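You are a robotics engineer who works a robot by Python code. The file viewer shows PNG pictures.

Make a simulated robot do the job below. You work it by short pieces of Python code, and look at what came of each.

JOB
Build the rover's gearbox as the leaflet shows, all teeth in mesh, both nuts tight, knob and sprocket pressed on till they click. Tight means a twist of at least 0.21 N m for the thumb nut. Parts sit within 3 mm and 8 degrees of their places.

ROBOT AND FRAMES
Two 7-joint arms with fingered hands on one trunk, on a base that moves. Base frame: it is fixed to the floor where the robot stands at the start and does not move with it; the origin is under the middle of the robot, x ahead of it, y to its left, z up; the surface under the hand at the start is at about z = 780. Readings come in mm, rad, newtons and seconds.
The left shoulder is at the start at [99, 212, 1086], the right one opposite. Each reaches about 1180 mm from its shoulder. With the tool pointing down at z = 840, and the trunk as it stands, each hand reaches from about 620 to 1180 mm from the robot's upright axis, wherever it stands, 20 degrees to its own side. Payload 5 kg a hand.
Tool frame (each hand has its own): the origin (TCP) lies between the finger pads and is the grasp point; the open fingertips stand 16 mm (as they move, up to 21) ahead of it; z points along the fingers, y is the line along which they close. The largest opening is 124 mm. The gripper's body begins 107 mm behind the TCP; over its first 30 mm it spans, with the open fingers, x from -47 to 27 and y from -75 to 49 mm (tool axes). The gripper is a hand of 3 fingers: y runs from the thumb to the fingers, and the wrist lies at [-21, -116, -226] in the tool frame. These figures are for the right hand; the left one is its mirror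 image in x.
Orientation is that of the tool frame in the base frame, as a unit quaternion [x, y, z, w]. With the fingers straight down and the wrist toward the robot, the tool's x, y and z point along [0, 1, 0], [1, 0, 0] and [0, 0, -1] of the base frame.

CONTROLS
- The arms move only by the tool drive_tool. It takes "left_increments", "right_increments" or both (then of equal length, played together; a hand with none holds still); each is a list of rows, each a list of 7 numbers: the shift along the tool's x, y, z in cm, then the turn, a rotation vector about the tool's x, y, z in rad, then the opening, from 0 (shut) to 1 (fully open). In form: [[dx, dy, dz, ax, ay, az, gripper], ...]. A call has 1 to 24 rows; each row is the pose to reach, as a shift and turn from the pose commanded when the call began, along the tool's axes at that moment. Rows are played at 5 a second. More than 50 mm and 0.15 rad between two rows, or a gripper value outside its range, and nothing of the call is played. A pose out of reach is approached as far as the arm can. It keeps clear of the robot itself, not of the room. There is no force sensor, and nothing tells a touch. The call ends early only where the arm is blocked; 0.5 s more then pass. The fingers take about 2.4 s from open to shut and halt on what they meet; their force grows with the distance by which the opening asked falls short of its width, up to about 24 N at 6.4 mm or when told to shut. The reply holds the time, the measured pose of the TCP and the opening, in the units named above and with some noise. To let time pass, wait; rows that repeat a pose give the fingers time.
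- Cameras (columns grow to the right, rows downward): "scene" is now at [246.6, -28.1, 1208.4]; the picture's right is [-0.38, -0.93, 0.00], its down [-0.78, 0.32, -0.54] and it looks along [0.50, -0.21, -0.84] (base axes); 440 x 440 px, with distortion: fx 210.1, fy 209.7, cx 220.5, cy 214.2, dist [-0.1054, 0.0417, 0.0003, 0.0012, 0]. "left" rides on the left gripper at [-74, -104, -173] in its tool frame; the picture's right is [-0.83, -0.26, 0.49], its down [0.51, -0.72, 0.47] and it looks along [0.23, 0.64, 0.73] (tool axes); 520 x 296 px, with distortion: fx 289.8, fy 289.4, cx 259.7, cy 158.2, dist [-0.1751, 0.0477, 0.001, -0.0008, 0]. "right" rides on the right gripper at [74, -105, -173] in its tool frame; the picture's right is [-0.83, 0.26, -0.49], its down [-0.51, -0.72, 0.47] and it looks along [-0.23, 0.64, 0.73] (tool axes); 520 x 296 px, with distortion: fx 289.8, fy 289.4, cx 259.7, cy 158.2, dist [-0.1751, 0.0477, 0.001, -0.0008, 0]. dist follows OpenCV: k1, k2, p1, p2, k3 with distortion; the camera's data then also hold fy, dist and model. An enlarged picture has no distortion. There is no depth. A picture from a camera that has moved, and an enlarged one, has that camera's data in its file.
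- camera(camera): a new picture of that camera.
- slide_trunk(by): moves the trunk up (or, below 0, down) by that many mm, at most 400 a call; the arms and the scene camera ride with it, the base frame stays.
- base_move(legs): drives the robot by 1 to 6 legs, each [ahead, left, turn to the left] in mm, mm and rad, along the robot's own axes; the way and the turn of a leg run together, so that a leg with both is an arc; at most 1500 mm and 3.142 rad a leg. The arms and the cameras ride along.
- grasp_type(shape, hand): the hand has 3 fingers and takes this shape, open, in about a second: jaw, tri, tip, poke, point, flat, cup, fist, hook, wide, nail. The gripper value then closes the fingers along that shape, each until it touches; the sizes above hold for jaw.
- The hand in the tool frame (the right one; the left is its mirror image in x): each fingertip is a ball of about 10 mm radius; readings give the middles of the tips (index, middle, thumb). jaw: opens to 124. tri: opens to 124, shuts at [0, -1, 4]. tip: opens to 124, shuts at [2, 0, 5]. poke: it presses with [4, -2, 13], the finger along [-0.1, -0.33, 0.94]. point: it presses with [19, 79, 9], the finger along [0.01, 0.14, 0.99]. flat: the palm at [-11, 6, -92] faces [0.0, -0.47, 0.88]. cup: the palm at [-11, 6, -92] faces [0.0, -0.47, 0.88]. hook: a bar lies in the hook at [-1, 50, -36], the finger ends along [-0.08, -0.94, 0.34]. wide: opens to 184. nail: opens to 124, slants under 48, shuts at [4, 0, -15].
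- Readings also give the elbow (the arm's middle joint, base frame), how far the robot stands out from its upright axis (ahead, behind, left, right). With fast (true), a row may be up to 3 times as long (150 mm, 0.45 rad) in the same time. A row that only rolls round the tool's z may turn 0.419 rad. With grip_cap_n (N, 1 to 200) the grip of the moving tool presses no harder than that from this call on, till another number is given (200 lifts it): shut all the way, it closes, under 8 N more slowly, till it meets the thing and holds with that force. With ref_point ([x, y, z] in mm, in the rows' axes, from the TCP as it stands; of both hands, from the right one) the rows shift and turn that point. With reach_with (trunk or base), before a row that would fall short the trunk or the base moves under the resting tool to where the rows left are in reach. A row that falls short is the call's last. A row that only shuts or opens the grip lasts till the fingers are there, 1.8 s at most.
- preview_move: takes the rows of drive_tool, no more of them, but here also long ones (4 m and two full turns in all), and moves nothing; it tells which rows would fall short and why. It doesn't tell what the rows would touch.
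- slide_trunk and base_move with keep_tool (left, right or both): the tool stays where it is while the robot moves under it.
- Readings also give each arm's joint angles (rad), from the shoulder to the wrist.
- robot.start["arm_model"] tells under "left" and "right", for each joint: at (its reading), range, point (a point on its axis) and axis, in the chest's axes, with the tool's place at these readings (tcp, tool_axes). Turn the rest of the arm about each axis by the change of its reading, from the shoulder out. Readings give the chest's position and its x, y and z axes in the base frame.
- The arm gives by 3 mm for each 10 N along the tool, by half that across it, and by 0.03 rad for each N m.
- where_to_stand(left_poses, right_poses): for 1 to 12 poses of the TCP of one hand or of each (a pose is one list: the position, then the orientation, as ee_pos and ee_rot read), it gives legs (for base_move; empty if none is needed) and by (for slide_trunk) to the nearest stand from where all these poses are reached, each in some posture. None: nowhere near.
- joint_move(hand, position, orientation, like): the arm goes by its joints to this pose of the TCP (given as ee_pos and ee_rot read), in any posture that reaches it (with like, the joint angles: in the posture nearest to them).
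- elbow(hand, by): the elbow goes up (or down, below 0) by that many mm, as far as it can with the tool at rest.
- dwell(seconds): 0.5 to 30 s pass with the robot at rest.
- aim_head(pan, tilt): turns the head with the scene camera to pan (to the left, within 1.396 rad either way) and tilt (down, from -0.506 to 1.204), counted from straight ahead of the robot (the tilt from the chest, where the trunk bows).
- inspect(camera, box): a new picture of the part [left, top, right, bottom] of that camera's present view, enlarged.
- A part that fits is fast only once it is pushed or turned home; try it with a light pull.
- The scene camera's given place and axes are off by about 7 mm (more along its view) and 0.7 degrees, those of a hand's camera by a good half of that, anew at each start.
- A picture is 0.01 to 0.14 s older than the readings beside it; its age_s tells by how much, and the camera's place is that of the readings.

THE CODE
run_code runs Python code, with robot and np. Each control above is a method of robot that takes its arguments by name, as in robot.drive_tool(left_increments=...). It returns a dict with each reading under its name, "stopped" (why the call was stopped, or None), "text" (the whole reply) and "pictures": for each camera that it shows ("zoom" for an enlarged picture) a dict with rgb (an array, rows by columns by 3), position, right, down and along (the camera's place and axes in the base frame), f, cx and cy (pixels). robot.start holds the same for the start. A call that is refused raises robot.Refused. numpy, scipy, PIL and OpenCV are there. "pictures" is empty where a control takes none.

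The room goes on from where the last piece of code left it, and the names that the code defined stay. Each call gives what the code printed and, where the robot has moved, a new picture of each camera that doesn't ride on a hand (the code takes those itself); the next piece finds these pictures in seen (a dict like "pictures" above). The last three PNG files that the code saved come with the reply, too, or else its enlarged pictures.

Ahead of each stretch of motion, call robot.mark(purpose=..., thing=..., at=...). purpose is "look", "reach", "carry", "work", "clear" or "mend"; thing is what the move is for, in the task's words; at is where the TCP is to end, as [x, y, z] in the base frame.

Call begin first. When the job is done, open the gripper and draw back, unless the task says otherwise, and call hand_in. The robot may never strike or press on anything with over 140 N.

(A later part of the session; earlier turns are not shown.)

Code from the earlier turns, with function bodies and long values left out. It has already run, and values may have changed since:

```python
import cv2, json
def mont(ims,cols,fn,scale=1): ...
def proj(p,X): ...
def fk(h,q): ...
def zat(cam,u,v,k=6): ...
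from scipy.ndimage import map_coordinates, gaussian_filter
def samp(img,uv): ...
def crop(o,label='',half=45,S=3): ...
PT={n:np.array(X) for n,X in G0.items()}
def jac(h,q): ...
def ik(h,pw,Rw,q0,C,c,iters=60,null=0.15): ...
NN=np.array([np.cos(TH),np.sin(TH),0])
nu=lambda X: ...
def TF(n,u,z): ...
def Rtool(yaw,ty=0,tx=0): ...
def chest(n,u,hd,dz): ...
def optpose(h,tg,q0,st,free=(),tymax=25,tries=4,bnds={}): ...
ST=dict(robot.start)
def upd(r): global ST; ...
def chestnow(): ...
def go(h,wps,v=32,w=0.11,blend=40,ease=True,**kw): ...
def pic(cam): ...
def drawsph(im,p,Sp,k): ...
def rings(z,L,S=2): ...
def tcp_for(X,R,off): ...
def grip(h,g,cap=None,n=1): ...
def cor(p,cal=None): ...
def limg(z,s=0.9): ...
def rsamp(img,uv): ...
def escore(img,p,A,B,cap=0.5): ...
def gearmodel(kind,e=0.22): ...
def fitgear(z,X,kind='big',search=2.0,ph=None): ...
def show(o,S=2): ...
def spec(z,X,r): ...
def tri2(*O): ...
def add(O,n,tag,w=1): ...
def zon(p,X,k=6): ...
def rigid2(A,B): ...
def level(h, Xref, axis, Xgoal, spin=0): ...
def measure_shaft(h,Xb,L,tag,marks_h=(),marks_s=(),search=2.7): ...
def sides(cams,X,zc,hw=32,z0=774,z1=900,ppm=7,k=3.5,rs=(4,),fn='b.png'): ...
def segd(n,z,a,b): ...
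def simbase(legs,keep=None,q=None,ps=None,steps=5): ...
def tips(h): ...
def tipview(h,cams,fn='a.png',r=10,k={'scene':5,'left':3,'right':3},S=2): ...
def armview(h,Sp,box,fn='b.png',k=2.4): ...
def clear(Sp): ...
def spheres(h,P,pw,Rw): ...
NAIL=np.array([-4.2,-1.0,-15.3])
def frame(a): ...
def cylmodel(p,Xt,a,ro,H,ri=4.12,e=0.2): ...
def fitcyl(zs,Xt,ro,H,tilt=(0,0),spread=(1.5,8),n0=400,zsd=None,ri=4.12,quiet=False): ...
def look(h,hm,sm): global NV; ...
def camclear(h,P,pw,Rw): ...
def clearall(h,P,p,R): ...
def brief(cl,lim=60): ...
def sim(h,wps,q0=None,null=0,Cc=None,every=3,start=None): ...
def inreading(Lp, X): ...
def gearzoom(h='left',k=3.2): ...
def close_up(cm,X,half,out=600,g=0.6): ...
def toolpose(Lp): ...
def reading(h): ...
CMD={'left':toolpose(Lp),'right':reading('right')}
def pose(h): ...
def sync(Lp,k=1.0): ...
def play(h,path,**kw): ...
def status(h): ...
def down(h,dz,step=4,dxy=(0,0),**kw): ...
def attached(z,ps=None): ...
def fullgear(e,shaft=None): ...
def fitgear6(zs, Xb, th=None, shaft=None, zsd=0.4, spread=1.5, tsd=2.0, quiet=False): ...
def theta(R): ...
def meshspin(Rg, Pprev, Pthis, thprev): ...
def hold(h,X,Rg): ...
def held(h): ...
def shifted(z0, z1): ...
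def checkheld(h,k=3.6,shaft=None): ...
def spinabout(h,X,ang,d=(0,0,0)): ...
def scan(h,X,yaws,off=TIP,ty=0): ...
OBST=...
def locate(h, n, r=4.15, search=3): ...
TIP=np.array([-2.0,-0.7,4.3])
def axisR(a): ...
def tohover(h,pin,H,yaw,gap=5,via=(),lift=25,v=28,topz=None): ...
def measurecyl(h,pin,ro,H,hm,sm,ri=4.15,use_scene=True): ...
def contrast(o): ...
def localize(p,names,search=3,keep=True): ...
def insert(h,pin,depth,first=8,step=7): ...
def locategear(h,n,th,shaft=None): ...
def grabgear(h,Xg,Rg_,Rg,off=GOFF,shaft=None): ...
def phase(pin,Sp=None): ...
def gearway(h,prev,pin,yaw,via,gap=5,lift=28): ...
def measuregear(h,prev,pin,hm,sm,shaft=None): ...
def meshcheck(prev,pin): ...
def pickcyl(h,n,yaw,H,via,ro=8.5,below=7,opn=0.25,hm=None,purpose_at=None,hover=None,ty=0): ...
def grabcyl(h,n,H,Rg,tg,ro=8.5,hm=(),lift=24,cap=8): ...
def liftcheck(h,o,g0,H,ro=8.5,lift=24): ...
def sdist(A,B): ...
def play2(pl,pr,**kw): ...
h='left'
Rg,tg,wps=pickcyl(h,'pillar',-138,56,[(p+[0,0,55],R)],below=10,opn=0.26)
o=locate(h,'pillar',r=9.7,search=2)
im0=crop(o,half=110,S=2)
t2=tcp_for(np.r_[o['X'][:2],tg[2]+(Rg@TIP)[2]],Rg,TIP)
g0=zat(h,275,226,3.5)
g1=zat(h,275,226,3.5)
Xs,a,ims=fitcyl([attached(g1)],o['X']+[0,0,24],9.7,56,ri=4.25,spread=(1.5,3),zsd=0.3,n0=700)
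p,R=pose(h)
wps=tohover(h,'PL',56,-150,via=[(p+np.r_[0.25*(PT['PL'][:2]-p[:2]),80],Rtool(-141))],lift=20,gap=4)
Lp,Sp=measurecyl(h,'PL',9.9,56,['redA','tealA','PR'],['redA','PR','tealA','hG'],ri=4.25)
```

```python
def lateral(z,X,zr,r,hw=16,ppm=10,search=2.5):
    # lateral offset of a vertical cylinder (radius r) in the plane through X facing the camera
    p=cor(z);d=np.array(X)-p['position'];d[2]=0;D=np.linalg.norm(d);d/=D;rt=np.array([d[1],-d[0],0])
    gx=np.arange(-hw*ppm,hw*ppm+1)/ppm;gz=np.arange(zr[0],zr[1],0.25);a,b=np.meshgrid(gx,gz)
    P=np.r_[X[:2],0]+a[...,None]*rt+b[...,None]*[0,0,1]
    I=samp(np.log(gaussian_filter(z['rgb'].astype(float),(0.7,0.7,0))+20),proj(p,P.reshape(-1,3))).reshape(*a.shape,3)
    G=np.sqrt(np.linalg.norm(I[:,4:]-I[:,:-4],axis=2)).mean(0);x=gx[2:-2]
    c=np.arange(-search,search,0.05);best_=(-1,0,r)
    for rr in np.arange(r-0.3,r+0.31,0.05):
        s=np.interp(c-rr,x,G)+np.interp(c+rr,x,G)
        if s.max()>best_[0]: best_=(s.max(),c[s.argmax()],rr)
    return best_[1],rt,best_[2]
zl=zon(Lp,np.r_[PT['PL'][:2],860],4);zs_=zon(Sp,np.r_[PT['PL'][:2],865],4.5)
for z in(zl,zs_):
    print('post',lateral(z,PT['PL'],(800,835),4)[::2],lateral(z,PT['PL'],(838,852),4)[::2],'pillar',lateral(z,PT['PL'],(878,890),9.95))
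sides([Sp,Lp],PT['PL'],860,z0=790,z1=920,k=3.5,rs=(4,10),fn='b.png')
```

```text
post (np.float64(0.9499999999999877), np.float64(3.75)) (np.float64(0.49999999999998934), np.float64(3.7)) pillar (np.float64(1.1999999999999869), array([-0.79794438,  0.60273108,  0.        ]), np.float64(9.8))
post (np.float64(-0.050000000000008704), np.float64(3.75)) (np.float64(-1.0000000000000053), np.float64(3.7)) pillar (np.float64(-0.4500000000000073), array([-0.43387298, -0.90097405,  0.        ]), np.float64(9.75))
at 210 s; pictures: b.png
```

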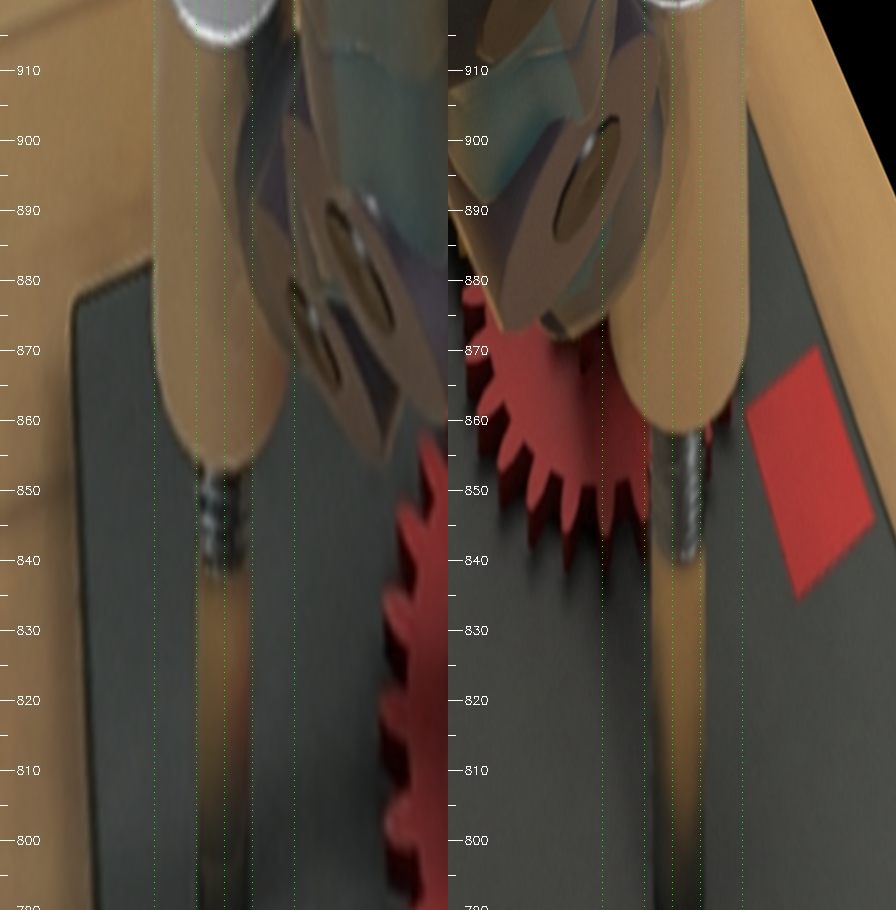

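```python
X,Rg_=held(h);hold(h,np.r_[PT['PL'][:2]+[0.03,0.37],X[2]],Rg_)
insert(h,'PL',22,first=7,step=5)
Lp,Sp=look(h,[],['redA','PR','tealA','hG'])
X,Rg_=held(h);Xs,a,ims=fitcyl([attached(zon(Lp,X+[0,0,28],3.8)),zon(Sp,X+[0,0,28],5.5)],X+[0,0,56],9.9,56,ri=4.25,spread=(1,2),zsd=2);print('expected',X.round(1))
mont(ims,2,'a.png')
```

```text
read-cmd [-0.5  1.2  0.6] open 12.9
s56 delta [-0.03 -0.02  0.03  0.03 -0.    0.02] {'redA': 0.06, 'PR': 0.07, 'tealA': 0.12, 'hG': 0.02} dropped []
top [420.11 -72.02 906.61] bottom [420.14 -72.37 850.61] tilt [-0.   0.4] score 0.612
expected [421.2 -72.7 850.1]
at 212 s; pictures: scene, c.png, a.png
```

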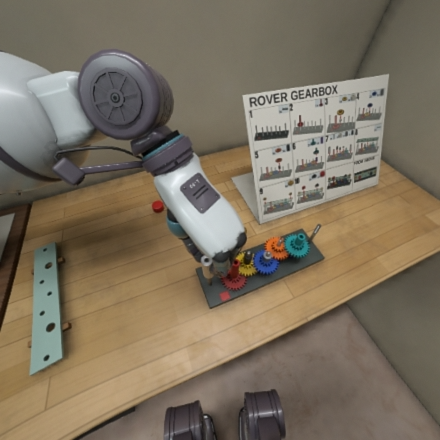

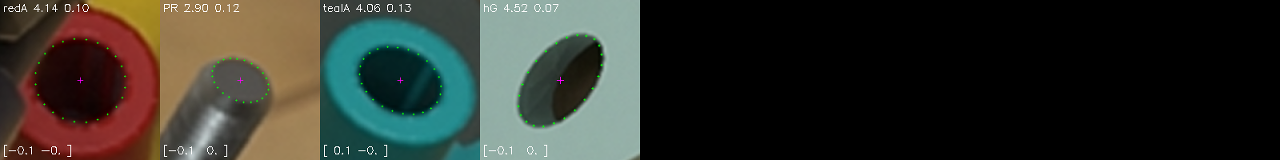

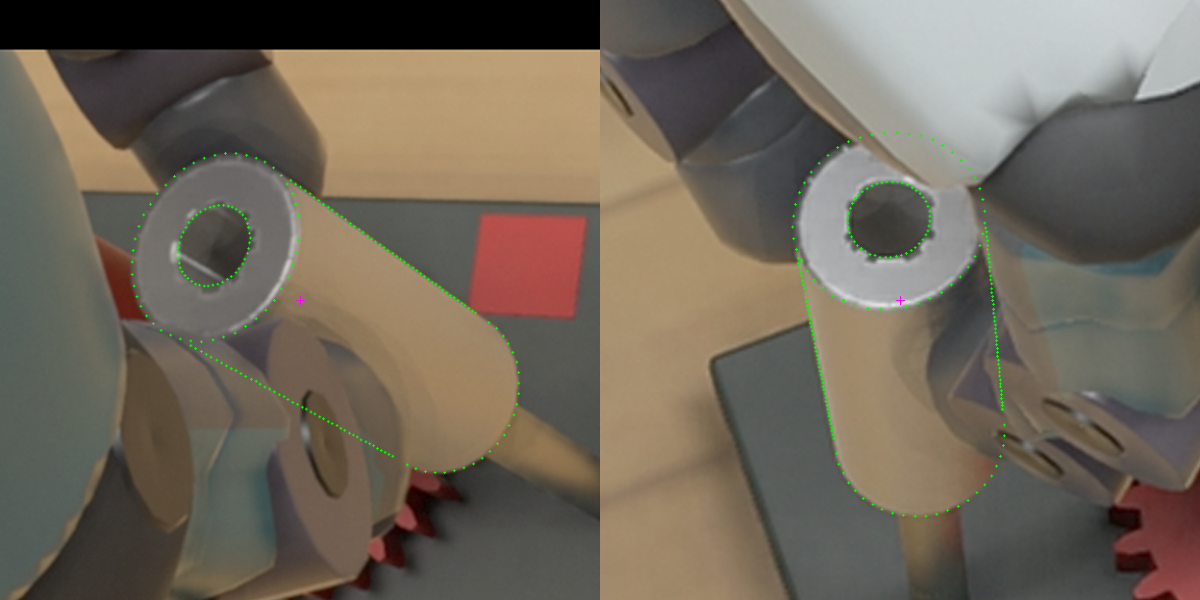

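```python
down(h,47,10)
robot.mark(purpose='clear',thing='pillar',at=[float(x) for x in pose(h)[0]+[0,0,60]])
grip(h,0.25,cap=200)
Lp,Sp=look(h,[],['redA','PR','tealA','hG'])
sides([Sp,attached(Lp)],PT['PL'],830,z0=770,z1=885,k=3.5,rs=(4,10),fn='b.png')
mont([Sp['rgb']],1,'a.png',2)
print(ST['trunk travel left (down, up)'],ST['stands out'],ST['robot x, y, heading'],ST['chest position'])
```

```text
cmd [419.  -75.8 851.9] read-cmd [-0.3  0.3  1.3] open 13.4
left open 31.2 [[-1.7, 25.8, 5.2], [13.0, -3.6, -58.1], [0.1, -26.5, 3.9]] [418.6, -76.0, 851.7] t 214.8
s57 delta [-0.02 -0.06  0.03  0.06 -0.01  0.01] {'PR': 0.04, 'tealA': 0.02, 'hG': 0.02} dropped ['redA']
[-271.0, 292.0] [609.0, 298.0, 576.0, 743.0] [56.9, 117.4, -0.468] [132.3, 81.2, 1095.0]
at 215 s; pictures: scene, c.png, b.png, a.png
```

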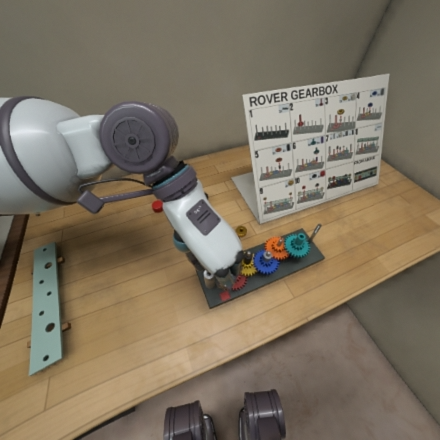

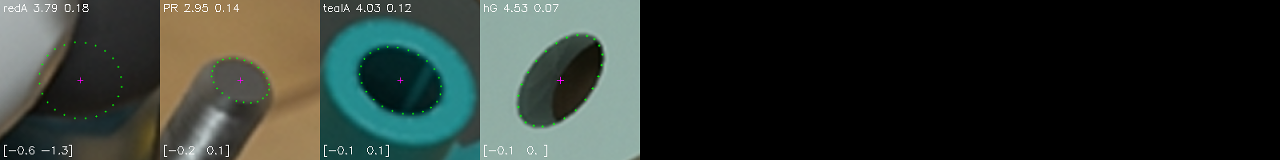

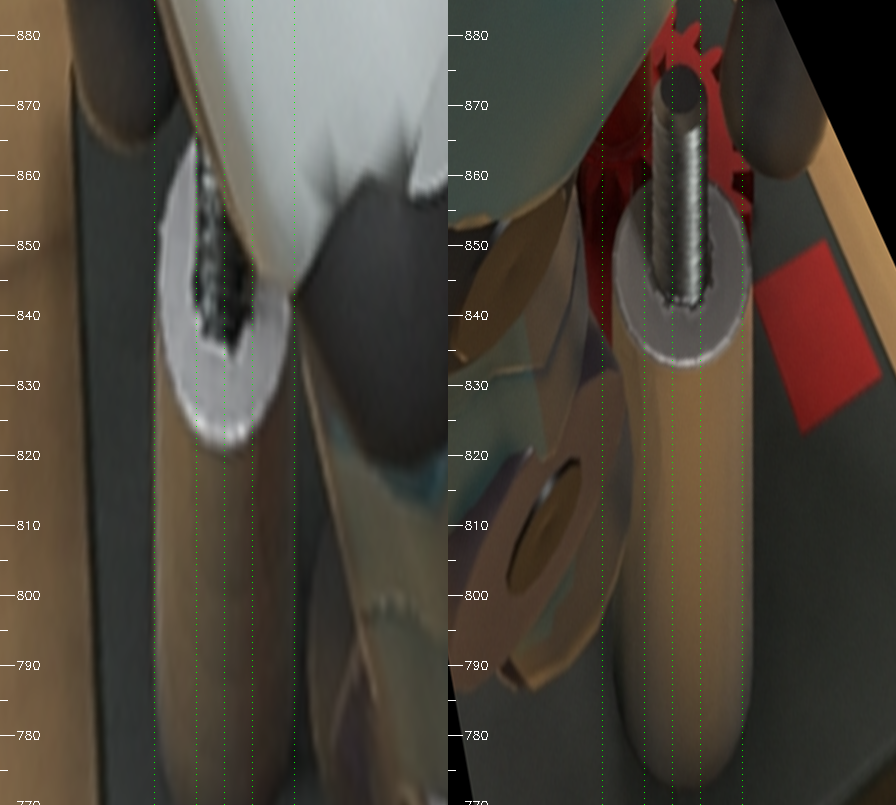

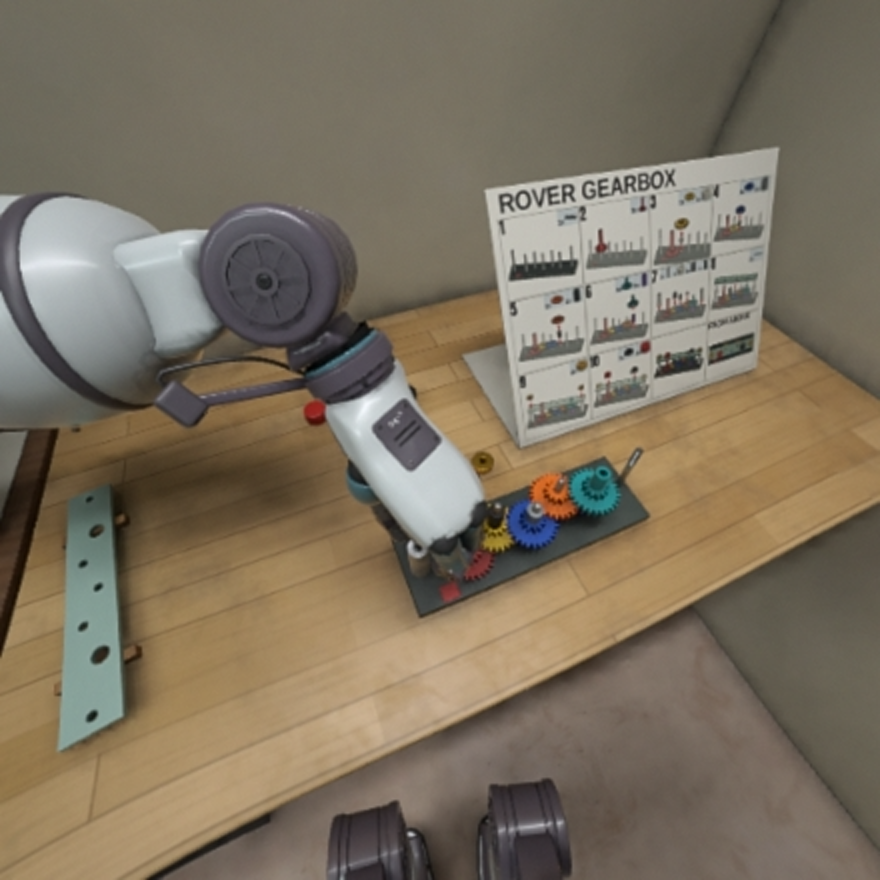

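```python
qlow=[1.66,0.59,-0.74,1.47,1.02,-1.32,0.14];qhigh=[2.4,0.2,-2.0,1.2,2.0,-0.6,0.2]
for q0 in(qlow,qhigh):
  for dz in(0,100,200,280):
    optpose('left',(803,-459,826),q0,(30,60,-1.0,dz),free=('hd','u'),tymax=15,tries=2,bnds=dict(hd=(-1.5,0),u=(0,200)))
print()
for q0 in(qlow,qhigh):
  for dz in(0,100,200):
    optpose('left',(812,-404,777),q0,(30,60,-1.0,dz),free=('hd','u'),tymax=8,tries=2,bnds=dict(hd=(-1.5,0),u=(0,200)))
```

```text
left (803, -459, 826) stand [30.   68.53 -1.37  0.  ] clr 18 yaw -105 ty 15 E [707.  71. 901.] W [ 796. -337. 1049.] [ 1.26  1.04 -0.34  1.68  1.2  -1.26 -0.48] {'leaf': (18, 6), 'leaf2': (339, 3), 'wall': (18, 9), 'side': (172, 19), 'low': (18, 3)}
left (803, -459, 826) stand [ 30.     0.    -1.44 100.  ] clr 30 yaw -98 ty 15 E [ 728.   68. 1216.] W [ 781. -339. 1049.] [ 2.48  1.4  -2.45  1.75  1.38 -0.51 -0.12] {'leaf': (30, 7), 'leaf2': (382, 3), 'wall': (30, 7), 'side': (171, 19), 'low': (182, 9)}
left (803, -459, 826) stand [ 30.   112.55  -1.3  200.  ] clr 31 yaw -98 ty 15 E [ 696.   42. 1259.] W [ 783. -339. 1049.] [ 1.71  0.86 -2.05  1.25  1.62 -0.38 -0.3 ] {'leaf': (31, 14), 'leaf2': (428, 3), 'wall': (31, 9), 'side': (171, 19), 'low': (182, 9)}
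left (803, -459, 826) stand [ 30.   153.97  -1.45 280.  ] clr 31 yaw -98 ty 15 E [ 667.   14. 1291.] W [ 783. -339. 1049.] [ 1.38  0.86 -2.03  1.01  1.89 -0.29 -0.54] {'leaf': (31, 14), 'leaf2': (474, 3), 'wall': (31, 9), 'side': (171, 19), 'low': (182, 9)}
left (803, -459, 826) stand [30.   70.61 -1.35  0.  ] clr 18 yaw -105 ty 15 E [707.  71. 901.] W [ 796. -337. 1049.] [ 1.3   1.02 -0.38  1.67  1.19 -1.26 -0.48] {'leaf': (18, 6), 'leaf2': (339, 3), 'wall': (18, 9), 'side': (172, 19), 'low': (18, 3)}
left (803, -459, 826) stand [ 30.     0.23  -1.22 100.  ] clr 31 yaw -98 ty 15 E [ 719.   39. 1272.] W [ 783. -339. 1049.] [ 2.37  0.99 -2.45  1.64  1.57 -0.35 -0.14] {'leaf': (31, 14), 'leaf2': (433, 3), 'wall': (31, 9), 'side': (171, 19), 'low': (182, 9)}
left (803, -459, 826) stand [ 30.     1.42  -0.98 200.  ] clr 31 yaw -98 ty 15 E [ 668.   -2. 1313.] W [ 783. -339. 1049.] [ 1.87  0.53 -2.37  1.28  2.08 -0.22 -0.61] {'leaf': (31, 14), 'leaf2': (497, 3), 'wall': (31, 9), 'side': (171, 19), 'low': (182, 9)}
left (803, -459, 826) stand [ 30.    93.81  -1.44 280.  ] clr 31 yaw -98 ty 15 E [ 689.    9. 1307.] W [ 783. -339. 1049.] [ 1.4   0.97 -2.06  1.19  1.69 -0.25 -0.36] {'leaf': (31, 14), 'leaf2': (480, 3), 'wall': (31, 9), 'side': (171, 19), 'low': (182, 9)}

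left (812, -404, 777) stand [30.   59.64 -1.    0.  ] clr 24 yaw -84 ty 8 E [695. 132. 907.] W [ 790. -290. 1003.] [ 1.63  0.75 -0.9   1.59  1.07 -1.17 -0.08] {'leaf': (31, 6), 'leaf2': (278, 3), 'wall': (24, 22), 'side': (225, 18), 'low': (24, 3)}
left (812, -404, 777) stand [ 30.   139.78  -1.47 100.  ] clr 18 yaw -87 ty 8 E [686. 140. 982.] W [ 796. -289. 1003.] [ 0.87  1.06 -0.4   1.52  1.07 -1.   -0.17] {'leaf': (18, 6), 'leaf2': (276, 3), 'wall': (18, 9), 'side': (225, 18), 'low': (99, 3)}
left (812, -404, 777) stand [ 30.     0.    -1.49 200.  ] clr 24 yaw -84 ty 8 E [ 722.   64. 1262.] W [ 790. -290. 1003.] [ 1.6   1.42 -2.03  1.6   1.13 -0.32  0.3 ] {'leaf': (24, 7), 'leaf2': (406, 3), 'wall': (24, 22), 'side': (225, 18), 'low': (136, 9)}
left (812, -404, 777) stand [30.   60.86 -1.01  0.  ] clr 24 yaw -84 ty 8 E [712. 144. 957.] W [ 790. -290. 1003.] [ 1.78  0.83 -1.12  1.59  1.15 -1.05 -0.01] {'leaf': (28, 7), 'leaf2': (267, 3), 'wall': (24, 9), 'side': (225, 18), 'low': (74, 3)}
left (812, -404, 777) stand [ 30.    69.49  -1.32 100.  ] clr 24 yaw -84 ty 8 E [ 728.   79. 1241.] W [ 790. -290. 1003.] [ 2.31  1.09 -2.45  1.6   1.35 -0.37  0.3 ] {'leaf': (24, 7), 'leaf2': (383, 3), 'wall': (24, 22), 'side': (225, 18), 'low': (136, 9)}
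left (812, -404, 777) stand [ 30.     1.03  -1.49 200.  ] clr 24 yaw -84 ty 8 E [ 722.   64. 1261.] W [ 790. -290. 1003.] [ 1.61  1.4  -2.04  1.6   1.13 -0.32  0.3 ] {'leaf': (24, 7), 'leaf2': (406, 3), 'wall': (24, 22), 'side': (225, 18), 'low': (136, 9)}
at 215 s; pictures: none, as the robot has not moved
```

```python
def selfmotion(h,pw,Rw,q0,C,c,step=0.12,N=25):
    q,e,m,P=ik(h,pw,Rw,q0,C,c,iters=80,null=0.1);out=[]
    if e>2: return []
    for sg in(1,-1):
        qq=q.copy();nv0=None
        for k in range(N):
            J=jac(h,qq)[3];nv=np.linalg.svd(J)[2][-1]
            if nv0 is None: nv=nv*sg*np.sign(nv[2])
            elif nv@nv0<0: nv=-nv
            nv0=nv;qq,e,m,P=ik(h,pw,Rw,qq+step*nv,C,c,iters=6,null=0)
            if e>1 or m<0.02: break
            cl=clear(spheres(h,P,pw,Rw));out.append((P[3][2],nu(P[3]),round(m,2),round(cl['leaf'].min()),round(cl['wall'].min()),round(cl['low'].min()),qq.round(2)))
    return sorted(out,key=lambda r:r[0])
for st in((30,60,-1.1,100),(30,60,-1.25,150),(30,120,-1.3,150),(30,60,-1.1,200),(30,30,-1.3,200)):
    C,c=chest(*st)
    for nm,tg_,yaw,ty in(('pil',(803,-459,826),-92,12),('wB',(812,-404,777),-84,6)):
        o=selfmotion('left',TF(*tg_),Rtool(yaw,ty),qhigh,C,c)
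        print(st,nm,[(int(r[0]),r[3],r[4],r[2]) for r in o[::2]])
```

```text
(30, 60, -1.1, 100) pil [(845, -72, 33, np.float64(0.44)), (847, -67, 33, np.float64(0.42)), (850, -73, 33, np.float64(0.37)), (856, -75, 33, np.float64(0.32)), (863, -68, 33, np.float64(0.27)), (872, -62, 33, np.float64(0.22)), (883, -67, 33, np.float64(0.18)), (894, -72, 33, np.float64(0.13)), (908, -67, 33, np.float64(0.09)), (929, -23, 33, np.float64(0.78)), (961, -22, 33, np.float64(0.86)), (995, -21, 33, np.float64(0.95)), (1030, -17, 33, np.float64(1.03)), (1080, -7, 33, np.float64(1.07)), (1114, 0, 33, np.float64(1.05)), (1147, 9, 33, np.float64(0.87)), (1180, 18, 33, np.float64(0.69)), (1213, 24, 33, np.float64(0.51)), (1245, 24, 33, np.float64(0.34)), (1275, 24, 33, np.float64(0.19)), (1300, 24, 33, np.float64(0.06))]
(30, 60, -1.1, 100) wB [(817, -52, 17, np.float64(0.45)), (819, -59, 17, np.float64(0.43)), (823, -66, 17, np.float64(0.4)), (828, -70, 17, np.float64(0.35)), (836, -63, 17, np.float64(0.3)), (845, -66, 17, np.float64(0.25)), (855, -72, 17, np.float64(0.21)), (867, -76, 17, np.float64(0.17)), (888, 3, 17, np.float64(0.76)), (919, 8, 17, np.float64(0.85)), (953, 11, 17, np.float64(0.93)), (987, 12, 17, np.float64(1.02)), (1020, 12, 17, np.float64(1.04)), (1068, 11, 16, np.float64(1.04)), (1099, 12, 16, np.float64(1.03)), (1130, 14, 16, np.float64(0.85)), (1161, 16, 16, np.float64(0.67)), (1192, 19, 16, np.float64(0.49)), (1223, 23, 16, np.float64(0.32)), (1253, 24, 16, np.float64(0.16)), (1278, 26, 16, np.float64(0.02))]
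(30, 60, -1.25, 150) pil [(872, -72, 33, np.float64(0.5)), (874, -76, 33, np.float64(0.48)), (878, -69, 33, np.float64(0.46)), (884, -63, 33, np.float64(0.41)), (891, -66, 33, np.float64(0.36)), (900, -71, 33, np.float64(0.32)), (911, -68, 33, np.float64(0.27)), (928, -39, 33, np.float64(0.76)), (958, -33, 33, np.float64(0.84)), (991, -31, 33, np.float64(0.93)), (1024, -26, 33, np.float64(1.01)), (1057, -18, 33, np.float64(1.06)), (1088, -10, 33, np.float64(1.06)), (1132, 3, 33, np.float64(1.06)), (1161, 12, 33, np.float64(1.01)), (1188, 21, 33, np.float64(0.83)), (1217, 24, 33, np.float64(0.64)), (1245, 24, 33, np.float64(0.46)), (1275, 24, 33, np.float64(0.28)), (1304, 24, 33, np.float64(0.11))]
(30, 60, -1.25, 150) wB [(849, -66, 17, np.float64(0.52)), (850, -71, 17, np.float64(0.5)), (853, -64, 17, np.float64(0.48)), (859, -64, 17, np.float64(0.44)), (866, -70, 17, np.float64(0.39)), (875, -76, 17, np.float64(0.35)), (896, -14, 17, np.float64(0.76)), (925, -6, 17, np.float64(0.84)), (958, -1, 17, np.float64(0.93)), (992, 2, 17, np.float64(1.02)), (1026, 3, 17, np.float64(1.04)), (1057, 5, 17, np.float64(1.04)), (1086, 7, 16, np.float64(1.04)), (1126, 10, 16, np.float64(1.04)), (1151, 13, 16, np.float64(0.99)), (1176, 17, 16, np.float64(0.8)), (1201, 21, 16, np.float64(0.62)), (1228, 25, 16, np.float64(0.44)), (1255, 27, 16, np.float64(0.25)), (1282, 30, 16, np.float64(0.08))]
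(30, 120, -1.3, 150) pil [(892, -73, 33, np.float64(0.56)), (894, -75, 33, np.float64(0.53)), (897, -69, 33, np.float64(0.48)), (903, -62, 33, np.float64(0.43)), (910, -66, 33, np.float64(0.39)), (919, -71, 33, np.float64(0.35)), (929, -68, 33, np.float64(0.31)), (941, -63, 33, np.float64(0.27)), (959, -36, 33, np.float64(0.84)), (989, -33, 33, np.float64(0.92)), (1020, -29, 33, np.float64(1.0)), (1052, -21, 33, np.float64(1.08)), (1082, -13, 33, np.float64(1.15)), (1127, 0, 33, np.float64(1.17)), (1155, 9, 33, np.float64(1.03)), (1183, 18, 33, np.float64(0.85)), (1211, 24, 33, np.float64(0.66)), (1239, 24, 33, np.float64(0.48)), (1267, 24, 33, np.float64(0.31)), (1293, 24, 33, np.float64(0.15))]
(30, 120, -1.3, 150) wB [(866, -64, 17, np.float64(0.58)), (867, -72, 17, np.float64(0.56)), (870, -64, 17, np.float64(0.51)), (875, -64, 17, np.float64(0.46)), (882, -70, 17, np.float64(0.42)), (890, -76, 17, np.float64(0.37)), (900, -72, 17, np.float64(0.33)), (924, -8, 17, np.float64(0.84)), (953, -2, 17, np.float64(0.92)), (985, 2, 17, np.float64(1.0)), (1017, 4, 17, np.float64(1.08)), (1048, 5, 17, np.float64(1.14)), (1077, 7, 16, np.float64(1.14)), (1119, 10, 16, np.float64(1.14)), (1145, 13, 16, np.float64(1.01)), (1170, 16, 16, np.float64(0.82)), (1196, 19, 16, np.float64(0.64)), (1222, 23, 16, np.float64(0.46)), (1249, 25, 16, np.float64(0.28)), (1274, 27, 16, np.float64(0.11))]
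(30, 60, -1.1, 200) pil [(941, -64, 33, np.float64(0.48)), (942, -64, 33, np.float64(0.43)), (945, -68, 33, np.float64(0.38)), (950, -71, 33, np.float64(0.34)), (956, -67, 33, np.float64(0.29)), (964, -63, 33, np.float64(0.25)), (973, -59, 33, np.float64(0.21)), (984, -55, 33, np.float64(0.17)), (995, -51, 33, np.float64(0.13)), (1008, -47, 33, np.float64(0.1)), (1032, -50, 33, np.float64(0.97)), (1062, -40, 33, np.float64(1.03)), (1093, -28, 33, np.float64(1.08)), (1139, -9, 33, np.float64(1.12)), (1170, 3, 33, np.float64(1.03)), (1201, 14, 33, np.float64(0.85)), (1231, 22, 33, np.float64(0.67)), (1260, 24, 33, np.float64(0.5)), (1286, 24, 33, np.float64(0.34)), (1308, 24, 33, np.float64(0.2)), (1323, 24, 33, np.float64(0.1)), (1334, 24, 33, np.float64(0.03))]
(30, 60, -1.1, 200) wB [(918, -67, 17, np.float64(0.5)), (920, -72, 17, np.float64(0.45)), (923, -77, 17, np.float64(0.4)), (928, -72, 17, np.float64(0.35)), (935, -67, 17, np.float64(0.31)), (943, -61, 17, np.float64(0.27)), (953, -56, 17, np.float64(0.23)), (964, -60, 17, np.float64(0.19)), (976, -64, 17, np.float64(0.16)), (991, -24, 17, np.float64(0.97)), (1019, -19, 17, np.float64(1.04)), (1049, -16, 17, np.float64(1.1)), (1079, -13, 17, np.float64(1.15)), (1124, -7, 17, np.float64(1.19)), (1153, -2, 17, np.float64(1.03)), (1182, 4, 17, np.float64(0.85)), (1210, 10, 17, np.float64(0.67)), (1237, 16, 17, np.float64(0.49)), (1262, 19, 17, np.float64(0.33)), (1282, 22, 17, np.float64(0.2)), (1296, 23, 17, np.float64(0.11)), (1305, 24, 17, np.float64(0.05))]
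(30, 30, -1.3, 200) pil [(903, -71, 33, np.float64(0.57)), (904, -76, 33, np.float64(0.59)), (907, -72, 33, np.float64(0.62)), (913, -67, 33, np.float64(0.65)), (920, -69, 33, np.float64(0.69)), (929, -70, 33, np.float64(0.72)), (953, -57, 33, np.float64(0.8)), (982, -47, 33, np.float64(0.89)), (1015, -42, 33, np.float64(0.98)), (1048, -33, 33, np.float64(1.06)), (1081, -22, 33, np.float64(1.07)), (1112, -11, 33, np.float64(1.07)), (1140, -1, 33, np.float64(1.07)), (1180, 14, 33, np.float64(1.07)), (1205, 23, 33, np.float64(0.97)), (1230, 24, 33, np.float64(0.78)), (1255, 24, 33, np.float64(0.59)), (1281, 24, 33, np.float64(0.41)), (1308, 24, 33, np.float64(0.23)), (1336, 24, 33, np.float64(0.05))]
(30, 30, -1.3, 200) wB [(885, -61, 17, np.float64(0.59)), (886, -67, 17, np.float64(0.62)), (889, -61, 17, np.float64(0.65)), (894, -49, 17, np.float64(0.68)), (911, -38, 17, np.float64(0.75)), (934, -29, 17, np.float64(0.84)), (964, -20, 17, np.float64(0.93)), (997, -14, 17, np.float64(1.02)), (1031, -10, 17, np.float64(1.07)), (1064, -8, 17, np.float64(1.07)), (1094, -4, 17, np.float64(1.07)), (1122, 1, 17, np.float64(1.07)), (1147, 5, 16, np.float64(1.07)), (1181, 12, 16, np.float64(1.07)), (1203, 17, 16, np.float64(0.88)), (1225, 22, 16, np.float64(0.7)), (1248, 25, 16, np.float64(0.51)), (1272, 29, 16, np.float64(0.33)), (1296, 32, 16, np.float64(0.14))]
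at 215 s; pictures: none, as the robot has not moved
```

```python
x,y,hd=ST['robot x, y, heading'];print(nu(np.array([x,y,0])))
C1,c1=chest(*nu(np.array([x,y,0]))[:2],hd,150)
Qn={}
for hh,dz in(('left',195),('right',150)):
    p,R=pose(hh);q=np.array(ST[hh+'_joint angles']);C0_,c0_=chestnow()
    for t in np.linspace(0.1,1,10):
        Ct,ct=chest(*nu(np.array([x,y,0]))[:2],hd,150*t);q,e,m,P=ik(hh,p+[0,0,dz*t],R,q,Ct,ct,iters=10,null=0)
    Qn[hh]=q;print(hh,q.round(2),round(m,2),nu(P[3]))
for dh in np.linspace(0,-0.83,6):
    C2,c2=chest(*nu(np.array([x,y,0]))[:2],hd+dh,150);s=''
    for hh in Qn:
        p,R,P,A=fk(hh,Qn[hh]);p,R,P=C2@p+c2,C2@R,P@C2.T+c2;Sp_=spheres(hh,P,p,R)
        s+=' | %s %s E%s %s back %d'%(hh[0],nu(p),nu(P[3]),brief(clear(Sp_),150),(Sp_[:,:3]@NN-Sp_[:,3]).min())
    print(round(dh,2),s)
p,R,P,A=fk('left',Qn['left']);st0=(C2@p+c2,C2@R)
Rg=Rtool(-92,12)
wps=[(TF(500,-350,1110),Rtool(-140,5)),(TF(790,-450,1100),Rg),(TF(803,-459,1000),Rg),(TF(803,-459,860),Rg),(TF(803,-459,826),Rg)]
q=sim('left',wps,q0=Qn['left'],Cc=(C2,c2),start=st0)
```

```text
[ 29. 127.   0.]
left [ 1.87  0.7  -1.49  2.22  2.11 -1.22 -0.93] 0.3 [ 581.  498. 1244.]
right [ 1.89  1.87 -0.61  2.29 -1.77  0.91 -2.44] 0.22 [-195. -513. 1269.]
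0.0  | l [ 425.   19. 1047.] E[ 581.  498. 1244.] {} back 189 | r [ 360. -430. 1530.] E[-195. -513. 1269.] {'side': (114, 3)} back -263
-0.17  | l [ 402.  -45. 1047.] E[ 635.  402. 1244.] {} back 226 | r [ 263. -477. 1530.] E[-298. -467. 1269.] {} back -366
-0.33  | l [ 369. -104. 1047.] E[ 672.  298. 1244.] {'wall': (126, 3)} back 256 | r [ 160. -507. 1530.] E[-392. -405. 1269.] {} back -459
-0.5  | l [ 326. -157. 1047.] E[ 691.  189. 1244.] {'wall': (107, 3)} back 259 | r [  54. -520. 1530.] E[-474. -328. 1269.] {'side': (145, 22)} back -541
-0.66  | l [ 275. -202. 1047.] E[ 692.   79. 1244.] {'wall': (106, 3)} back 207 | r [ -54. -516. 1530.] E[-542. -239. 1269.] {} back -610
-0.83  | l [ 217. -238. 1047.] E[ 675.  -30. 1244.] {'wall': (123, 3)} back 148 | r [-159. -493. 1530.] E[-595. -139. 1269.] {} back -662
0 [ 229. -243. 1050.] err 0 marg 0.30 [ 1.87  0.73 -1.49  2.21  2.11 -1.22 -0.92] E [ 681.  -18. 1246.] {'cam': (34, 0)}
3 [ 314. -277. 1069.] err 0 marg 0.36 [ 1.9   0.89 -1.48  2.15  2.08 -1.19 -0.84] E [ 706.   55. 1255.] {'cam': (41, 0)}
6 [ 399. -310. 1087.] err 0 marg 0.45 [ 1.93  1.   -1.48  2.07  2.03 -1.15 -0.73] E [ 717.  107. 1263.] {'cam': (47, 0)}
9 [ 483. -343. 1106.] err 0 marg 0.55 [ 1.97  1.06 -1.49  1.96  1.95 -1.11 -0.59] E [ 720.  138. 1270.] {'cam': (53, 0)}
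12 [ 571. -374. 1108.] err 0 marg 0.67 [ 1.99  1.09 -1.52  1.85  1.83 -1.08 -0.47] E [ 720.  149. 1273.] {'cam': (57, 0)}
15 [ 658. -405. 1105.] err 0 marg 0.80 [ 2.    1.07 -1.55  1.71  1.69 -1.05 -0.33] E [ 720.  143. 1276.] {'cam': (57, 0)}
18 [ 746. -435. 1102.] err 0 marg 0.96 [ 2.01  1.03 -1.58  1.55  1.56 -1.02 -0.18] E [ 718.  121. 1279.] {'wall': (57, 6), 'cam': (57, 0)}
21 [ 797. -455. 1048.] err 0 marg 0.94 [ 1.95  0.99 -1.62  1.43  1.47 -0.93 -0.11] E [ 716.  101. 1263.] {'wall': (38, 7), 'cam': (57, 0)}
24 [ 803. -459.  956.] err 0 marg 0.91 [ 1.84  0.97 -1.66  1.4   1.43 -0.8  -0.11] E [ 715.   93. 1230.] {'leaf': (52, 14), 'wall': (33, 9), 'cam': (57, 0)}
27 [ 803. -459.  863.] err 0 marg 0.88 [ 1.73  0.94 -1.69  1.35  1.39 -0.67 -0.1 ] E [ 710.   82. 1195.] {'leaf': (6, 14), 'wall': (33, 9), 'cam': (57, 0)}
29 [ 803. -459.  826.] err 0 marg 0.87 [ 1.69  0.92 -1.7   1.32  1.37 -0.61 -0.1 ] E [ 707.   75. 1180.] {'leaf': (16, 6), 'wall': (33, 9), 'cam': (57, 0)}
min {'leaf': -2, 'leaf2': 340, 'wall': 33, 'side': 171, 'low': 184, 'cam': 34} margin 0.30 err 0.0
at 215 s; pictures: none, as the robot has not moved
```

```python
def handclear(p,R,q0,C,c):
    q,e,m,P=ik('left',p,R,q0,C,c,iters=25,null=0);cl=clear(spheres('left',P,p,R));return min(cl['leaf'].min(),cl['wall'].min()),cl,q,m,P
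qh=np.array([1.85,0.92,-1.95,1.32,1.6,-0.45,-0.25])
for yaw in(-95,-105,-115,-125):
    s=''
    for ty in(10,15,20,25,30):
        R=Rtool(yaw,ty);X=tcp_for(TF(805,-459,823),R,TIP)
        a=min(handclear(X+[0,0,dz],R,qh,C2,c2)[0] for dz in(0,15,30))
        b=min(max(handclear(X+[0,0,dz]+dn*NN,R,qh,C2,c2)[0] for dn in(-20,-10,0,10,20)) for dz in(45,60,80,120))
        s+='  ty%d: %d/%d'%(ty,a,b)
    print(yaw,s)
print('wB')
for yaw in(-75,-85,-95,-105):
    s=''
    for ty in(4,8,12,16,20):
        R=Rtool(yaw,ty);X=tcp_for(TF(814,-404,792),R,NAIL)
        a=min(handclear(X+[0,0,dz],R,qh,C2,c2)[0] for dz in(0,15,30))
        b=min(max(handclear(X+[0,0,dz]+dn*NN,R,qh,C2,c2)[0] for dn in(-20,-10,0,10,20)) for dz in(60,80,100,120,150))
        s+='  ty%d: %d/%d'%(ty,a,b)
    print(yaw,s)
```

```text
-95   ty10: 15/11  ty15: 11/15  ty20: 5/4  ty25: 0/-6  ty30: -12/-2
-105   ty10: -4/12  ty15: 14/14  ty20: 24/15  ty25: 14/14  ty30: 2/9
-115   ty10: -24/-4  ty15: -6/13  ty20: 11/20  ty25: 23/19  ty30: 12/23
-125   ty10: -43/-23  ty15: -26/-6  ty20: -10/9  ty25: 5/25  ty30: 20/30
wB
-75   ty4: 7/7  ty8: 8/-1  ty12: 1/-1  ty16: -8/-5  ty20: -18/-8
-85   ty4: 0/9  ty8: 14/12  ty12: 13/7  ty16: 4/3  ty20: -6/0
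-95   ty4: -20/0  ty8: -5/10  ty12: 8/11  ty16: 16/13  ty20: 7/11
-105   ty4: -40/-20  ty8: -25/-5  ty12: -11/8  ty16: 2/12  ty20: 16/16
at 215 s; pictures: none, as the robot has not moved
```

```python
OBST['PL']=(10,872.4)
down(h,-48,16)
Rg=Rtool(-117,26);tgp=tcp_for(np.r_[PT['pillar2'][:2],823],Rg,TIP)
robot.mark(purpose='reach',thing='second pillar',at=[float(x) for x in tgp])
r=upd(robot.slide_trunk(by=150));print(r['text'][:200])
for hh in('left','right'): CMD[hh]=reading(hh);status(hh)
Q_,(C2,c2)=simbase([(0,0,-0.83)])
```

```text
cmd [419.  -75.8 899.9] read-cmd [-0.5  0.3  2.1] open 31.2
time_s: 218.3
left_ee_pos: [420.1, -75.3, 1049.7]
left_ee_rot: [0.806, -0.592, 0.004, 0.0]
left_opening: 31.2
left_shape: tip
left_fingertips: [[-1.7, 25.8, 5.2], [13.4, -4.5, -57.6], [0.1, -26.5, 3.9
left cmd [ 420.1  -75.3 1049.7] read-cmd [0. 0. 0.] nu [426.3  19.6] yaw -149.8 tilt [ 0.37 -0.27] open 31.2 q [ 1.632  0.572 -0.972  2.255  1.936 -1.587 -0.696] E [ 588.  448. 1070.] {'cam': (15, 0)} t 218.3
right cmd [ 257.9 -500.  1528.9] read-cmd [0. 0. 0.] nu [ 362.3 -430.4] yaw -13.8 tilt [ 0.   46.86] open 123.8 q [ 1.789  2.073 -0.421  2.272 -1.644  0.695 -2.438] E [-249. -458. 1317.] {'cam': (58, 0)} t 218.3
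[ 29. 127.] -0.63  | l [ 402.  -44. 1050.] E[ 634.  351. 1070.] {} | r [ 264. -478. 1530.] E[-342. -404. 1317.] {}
[ 29. 127.] -0.8  | l [ 369. -104. 1050.] E[ 662.  248. 1070.] {} | r [ 161. -508. 1530.] E[-424. -336. 1317.] {}
[ 29. 127.] -0.97  | l [ 326. -157. 1050.] E[ 674.  142. 1070.] {} | r [  54. -521. 1530.] E[-494. -254. 1317.] {}
[ 29. 127.] -1.13  | l [ 275. -202. 1050.] E[ 667.   35. 1070.] {'leaf': 112} | r [ -54. -516. 1530.] E[-550. -162. 1317.] {}
[ 29. 127.] -1.3  | l [ 217. -238. 1050.] E[ 643.  -69. 1070.] {'leaf': 24} | r [-159. -494. 1530.] E[-590.  -63. 1317.] {}
at 218 s; pictures: scene
```

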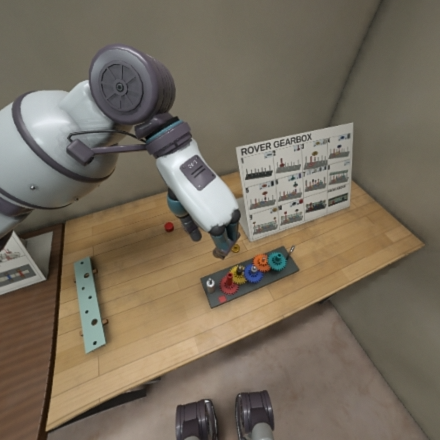

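```python
upd(robot.elbow(hand='left',by=250));status('left')
Q_,(C2,c2)=simbase([(0,0,-0.83)])
p,R,P,A=fk('left',Q_['left']);assert clear(spheres('left',P@C2.T+c2,C2@p+c2,C2@R))['leaf'].min()>80
r=upd(robot.base_move(legs=[[0,0,-0.83]]))
for hh in('left','right'): CMD[hh]=reading(hh);status(hh)
print(ST['robot x, y, heading'],ST['chest position'],ST['head pan, tilt'],chestnow()[0].round(3))
```

```text
left cmd [ 420.1  -75.3 1049.7] read-cmd [-1.1 -0.8  1.9] nu [426.3  19.6] yaw -149.8 tilt [ 0.37 -0.27] open 31.2 q [ 2.311  0.702 -1.719  2.255  2.253 -1.061 -1.004] E [ 589.  497. 1319.] {'cam': (44, 0)} t 220.8
[ 29. 127.] -0.63  | l [ 402.  -45. 1050.] E[ 643.  400. 1319.] {} | r [ 264. -477. 1530.] E[-343. -402. 1319.] {}
[ 29. 127.] -0.8  | l [ 368. -104. 1050.] E[ 679.  295. 1319.] {'wall': 119} | r [ 161. -507. 1530.] E[-425. -333. 1319.] {}
[ 29. 127.] -0.97  | l [ 325. -157. 1050.] E[ 698.  185. 1319.] {'wall': 100} | r [  55. -520. 1530.] E[-495. -251. 1319.] {}
[ 29. 127.] -1.13  | l [ 275. -202. 1050.] E[ 698.   74. 1319.] {'wall': 100} | r [ -53. -516. 1530.] E[-550. -159. 1319.] {}
[ 29. 127.] -1.3  | l [ 217. -238. 1050.] E[ 680.  -36. 1319.] {'wall': 118} | r [-158. -493. 1530.] E[-590.  -60. 1319.] {}
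left cmd [ 158.5 -278.1 1049.8] read-cmd [0. 0. 0.] nu [ 216.2 -236.1] yaw 162.8 tilt [ 0.39 -0.44] open 31.2 q [ 2.311  0.702 -1.719  2.255  2.251 -1.061 -1.002] E [ 679.  -34. 1319.] {'cam': (45, 0)} t 223.5
right cmd [-263.4 -446.6 1530.2] read-cmd [0. 0. 0.] nu [-157.9 -493.9] yaw -61.5 tilt [-0.14 46.89] open 123.8 q [ 1.785  2.079 -0.426  2.276 -1.646  0.686 -2.435] E [-591.  -60. 1319.] {'cam': (58, 0)} t 223.5
[56.5, 119.3, -1.303] [73.5, 64.7, 1237.2] [-0.152, 0.901] [[ 0.236  0.964  0.126]
 [-0.85   0.267 -0.454]
 [-0.471 -0.     0.882]]
at 224 s; pictures: scene
```

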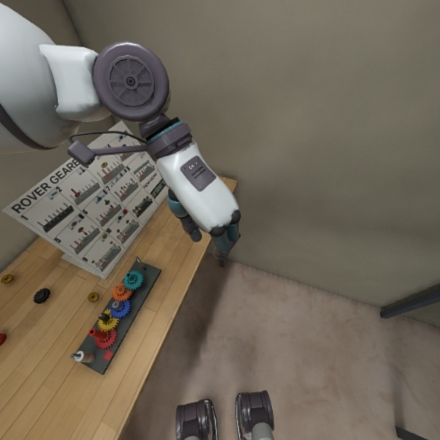

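```python
robot.mark(purpose='look',thing='gearbox and leaflet',at=[float(x) for x in pose('left')[0]])
upd(robot.aim_head(pan=0.65,tilt=0.8))
Lp,Sp=look('left',[],['redA','PL','PR','tealA'])
print(Sp['position'],Sp['along'],Sp['right'])
im=cv2.resize(Sp['rgb'],None,fx=2,fy=2,interpolation=cv2.INTER_CUBIC)
mont([im],1,'a.png')
Rg=Rtool(-117,26)
wps=[(TF(480,-340,1110),Rtool(-158,10)),(TF(760,-440,1110),Rtool(-122,24)),(tgp+[0,0,220],Rg),(tgp+[0,0,120],Rg),(tgp+[0,0,34],Rg),(tgp,)]
q=sim('left',wps,every=2)
```

```text
s58 delta [-0.04  0.1   0.01 -0.1  -0.04  0.01] {'redA': 0.16, 'PL': 0.18, 'tealA': 0.06} dropped ['PR']
[ 163.8  -67.1 1376.4] [ 0.5557 -0.4224 -0.7161] [-0.6051 -0.7961  0.    ]
0 [ 229. -241. 1053.] err 0 marg 0.26 [ 2.31  0.73 -1.72  2.25  2.25 -1.06 -1.  ] E [ 685.  -21. 1318.] {'cam': (45, 0)}
2 [ 285. -263. 1065.] err 0 marg 0.30 [ 2.34  0.85 -1.73  2.21  2.24 -1.08 -1.  ] E [ 704.   30. 1317.] {'cam': (44, 0)}
4 [ 341. -285. 1078.] err 0 marg 0.35 [ 2.36  0.94 -1.73  2.16  2.22 -1.08 -0.99] E [ 715.   73. 1314.] {'cam': (44, 0)}
6 [ 397. -307. 1091.] err 0 marg 0.42 [ 2.38  1.01 -1.74  2.1   2.19 -1.08 -0.97] E [ 720.  106. 1311.] {'cam': (45, 0)}
8 [ 453. -329. 1104.] err 0 marg 0.49 [ 2.39  1.06 -1.75  2.02  2.16 -1.07 -0.94] E [ 723.  130. 1309.] {'cam': (46, 0)}
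10 [ 510. -351. 1110.] err 0 marg 0.56 [ 2.4   1.09 -1.76  1.95  2.11 -1.05 -0.91] E [ 724.  146. 1307.] {'cam': (48, 0)}
12 [ 568. -372. 1110.] err 0 marg 0.56 [ 2.41  1.11 -1.78  1.88  2.04 -1.01 -0.88] E [ 725.  154. 1305.] {'cam': (50, 0)}
14 [ 626. -392. 1110.] err 0 marg 0.56 [ 2.41  1.11 -1.8   1.8   1.96 -0.97 -0.84] E [ 725.  156. 1304.] {'cam': (53, 0)}
16 [ 684. -413. 1110.] err 0 marg 0.56 [ 2.41  1.1  -1.82  1.71  1.89 -0.92 -0.8 ] E [ 725.  152. 1304.] {'cam': (57, 0)}
18 [ 742. -434. 1110.] err 0 marg 0.56 [ 2.4   1.08 -1.83  1.62  1.81 -0.87 -0.74] E [ 724.  142. 1305.] {'wall': (50, 6), 'cam': (57, 0)}
20 [ 786. -452. 1074.] err 0 marg 0.61 [ 2.36  1.06 -1.87  1.54  1.74 -0.78 -0.7 ] E [ 725.  127. 1296.] {'wall': (35, 7), 'cam': (57, 0)}
22 [ 805. -460. 1018.] err 0 marg 0.67 [ 2.29  1.04 -1.9   1.5   1.7  -0.68 -0.68] E [ 726.  116. 1278.] {'wall': (27, 7), 'cam': (57, 0)}
24 [ 805. -460.  957.] err 0 marg 0.64 [ 2.22  1.03 -1.92  1.49  1.67 -0.59 -0.68] E [ 727.  109. 1258.] {'leaf': (38, 14), 'wall': (27, 7), 'cam': (57, 0)}
26 [ 805. -460.  895.] err 0 marg 0.62 [ 2.14  1.01 -1.95  1.47  1.65 -0.5  -0.68] E [ 727.   99. 1236.] {'leaf': (28, 14), 'wall': (27, 7), 'cam': (57, 0)}
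28 [ 805. -460.  839.] err 0 marg 0.61 [ 2.06  0.98 -1.96  1.43  1.64 -0.42 -0.7 ] E [ 725.   87. 1215.] {'leaf': (32, 7), 'wall': (28, 7), 'cam': (57, 0)}
29 [ 805. -460.  828.] err 0 marg 0.60 [ 2.05  0.98 -1.96  1.42  1.64 -0.4  -0.7 ] E [ 724.   84. 1210.] {'leaf': (27, 7), 'wall': (28, 7), 'cam': (57, 0)}
min {'leaf': 23, 'leaf2': 352, 'wall': 27, 'side': 177, 'low': 173, 'cam': 44} margin 0.26 err 0.0
at 225 s; pictures: scene, c.png, a.png
```

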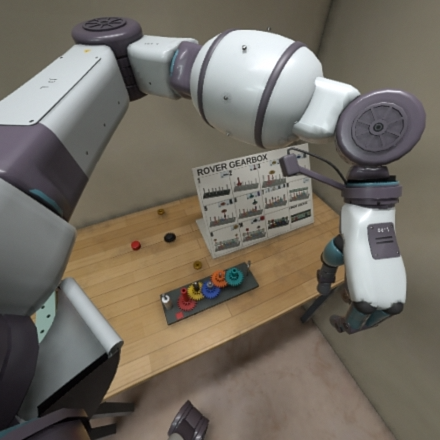

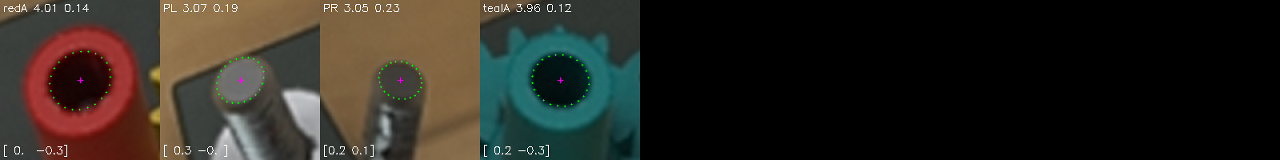

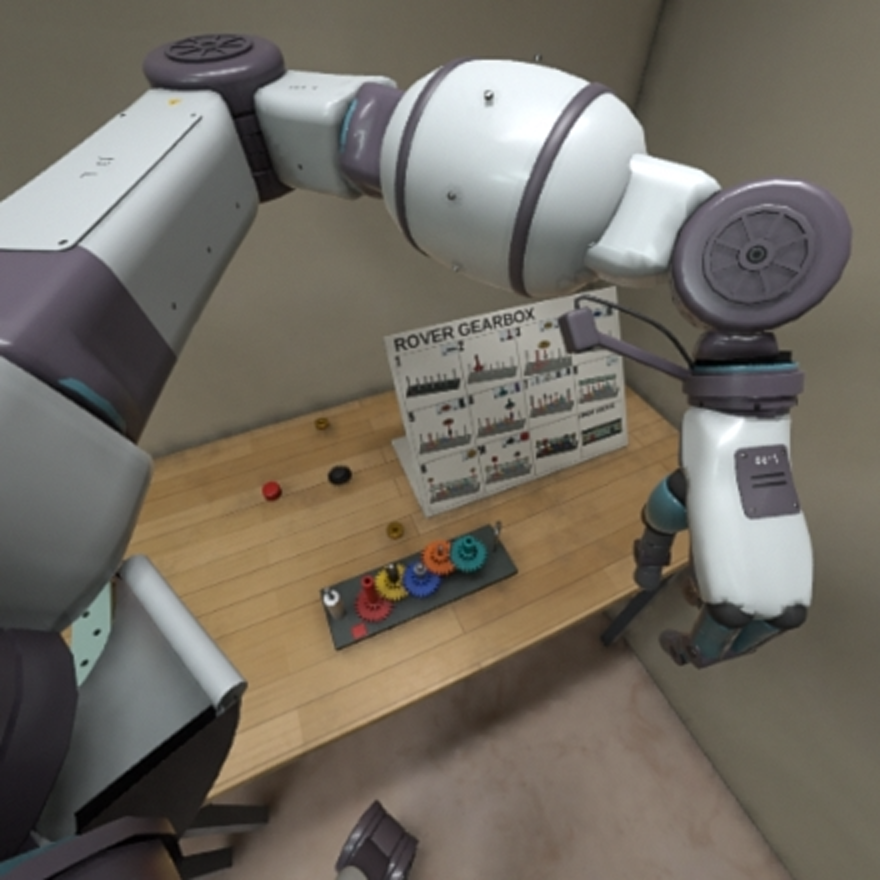

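```python
h='left'
robot.mark(purpose='reach',thing='second pillar',at=[float(x) for x in tgp])
go(h,[(TF(480,-340,1105),Rtool(-158,10),0.26),(TF(765,-442,1105),Rtool(-122,24)),(tgp+[0,0,170],Rg)],v=34,w=0.12)
q=sim(h,[(tgp+[0,0,34],Rg),(tgp,)],every=1)
Lp=pic(h);Sp=pic('scene');p=cor(Lp)
im=rings(Lp,[(PT['pillar2'],9.9),(PT['wB'],8.5)],2)
mont([im],1,'a.png');armview(h,Sp,[180,40,380,240])
```

```text
left cmd [ 682.6 -626.8  997.7] read-cmd [0.1 1.7 1.1] nu [ 804.5 -460. ] yaw -117.0 tilt [25.12  0.  ] open 31.7 q [ 2.257  1.038 -1.89   1.504  1.677 -0.66  -0.679] E [ 727.  114. 1270.] {'leaf': (58, 13), 'wall': (28, 7), 'cam': (59, 0)} t 230.1
0 [ 805. -460.  984.] err 0 marg 0.67 [ 2.24  1.04 -1.9   1.5   1.67 -0.64 -0.68] E [ 727.  113. 1265.] {'leaf': (53, 13), 'wall': (27, 7), 'cam': (57, 0)}
1 [ 805. -460.  954.] err 0 marg 0.66 [ 2.2   1.03 -1.91  1.49  1.66 -0.59 -0.68] E [ 727.  109. 1255.] {'leaf': (37, 14), 'wall': (27, 7), 'cam': (57, 0)}
2 [ 805. -460.  924.] err 0 marg 0.65 [ 2.16  1.02 -1.92  1.48  1.65 -0.55 -0.68] E [ 727.  105. 1245.] {'leaf': (23, 14), 'wall': (27, 7), 'cam': (57, 0)}
3 [ 805. -460.  894.] err 0 marg 0.63 [ 2.12  1.01 -1.93  1.47  1.64 -0.5  -0.68] E [ 727.   99. 1234.] {'leaf': (28, 14), 'wall': (27, 7), 'cam': (57, 0)}
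4 [ 805. -460.  863.] err 0 marg 0.63 [ 2.08  1.   -1.94  1.45  1.63 -0.46 -0.69] E [ 726.   93. 1222.] {'leaf': (43, 14), 'wall': (27, 7), 'cam': (57, 0)}
5 [ 805. -460.  839.] err 0 marg 0.62 [ 2.05  0.99 -1.95  1.43  1.63 -0.42 -0.7 ] E [ 725.   87. 1212.] {'leaf': (32, 7), 'wall': (28, 7), 'cam': (57, 0)}
6 [ 805. -460.  828.] err 0 marg 0.62 [ 2.04  0.98 -1.95  1.42  1.63 -0.41 -0.7 ] E [ 724.   85. 1208.] {'leaf': (27, 7), 'wall': (28, 7), 'cam': (57, 0)}
min {'leaf': 23, 'leaf2': 361, 'wall': 27, 'side': 177, 'low': 173, 'cam': 57} margin 0.62 err 0.0
at 230 s; pictures: scene, a.png, b.png
```

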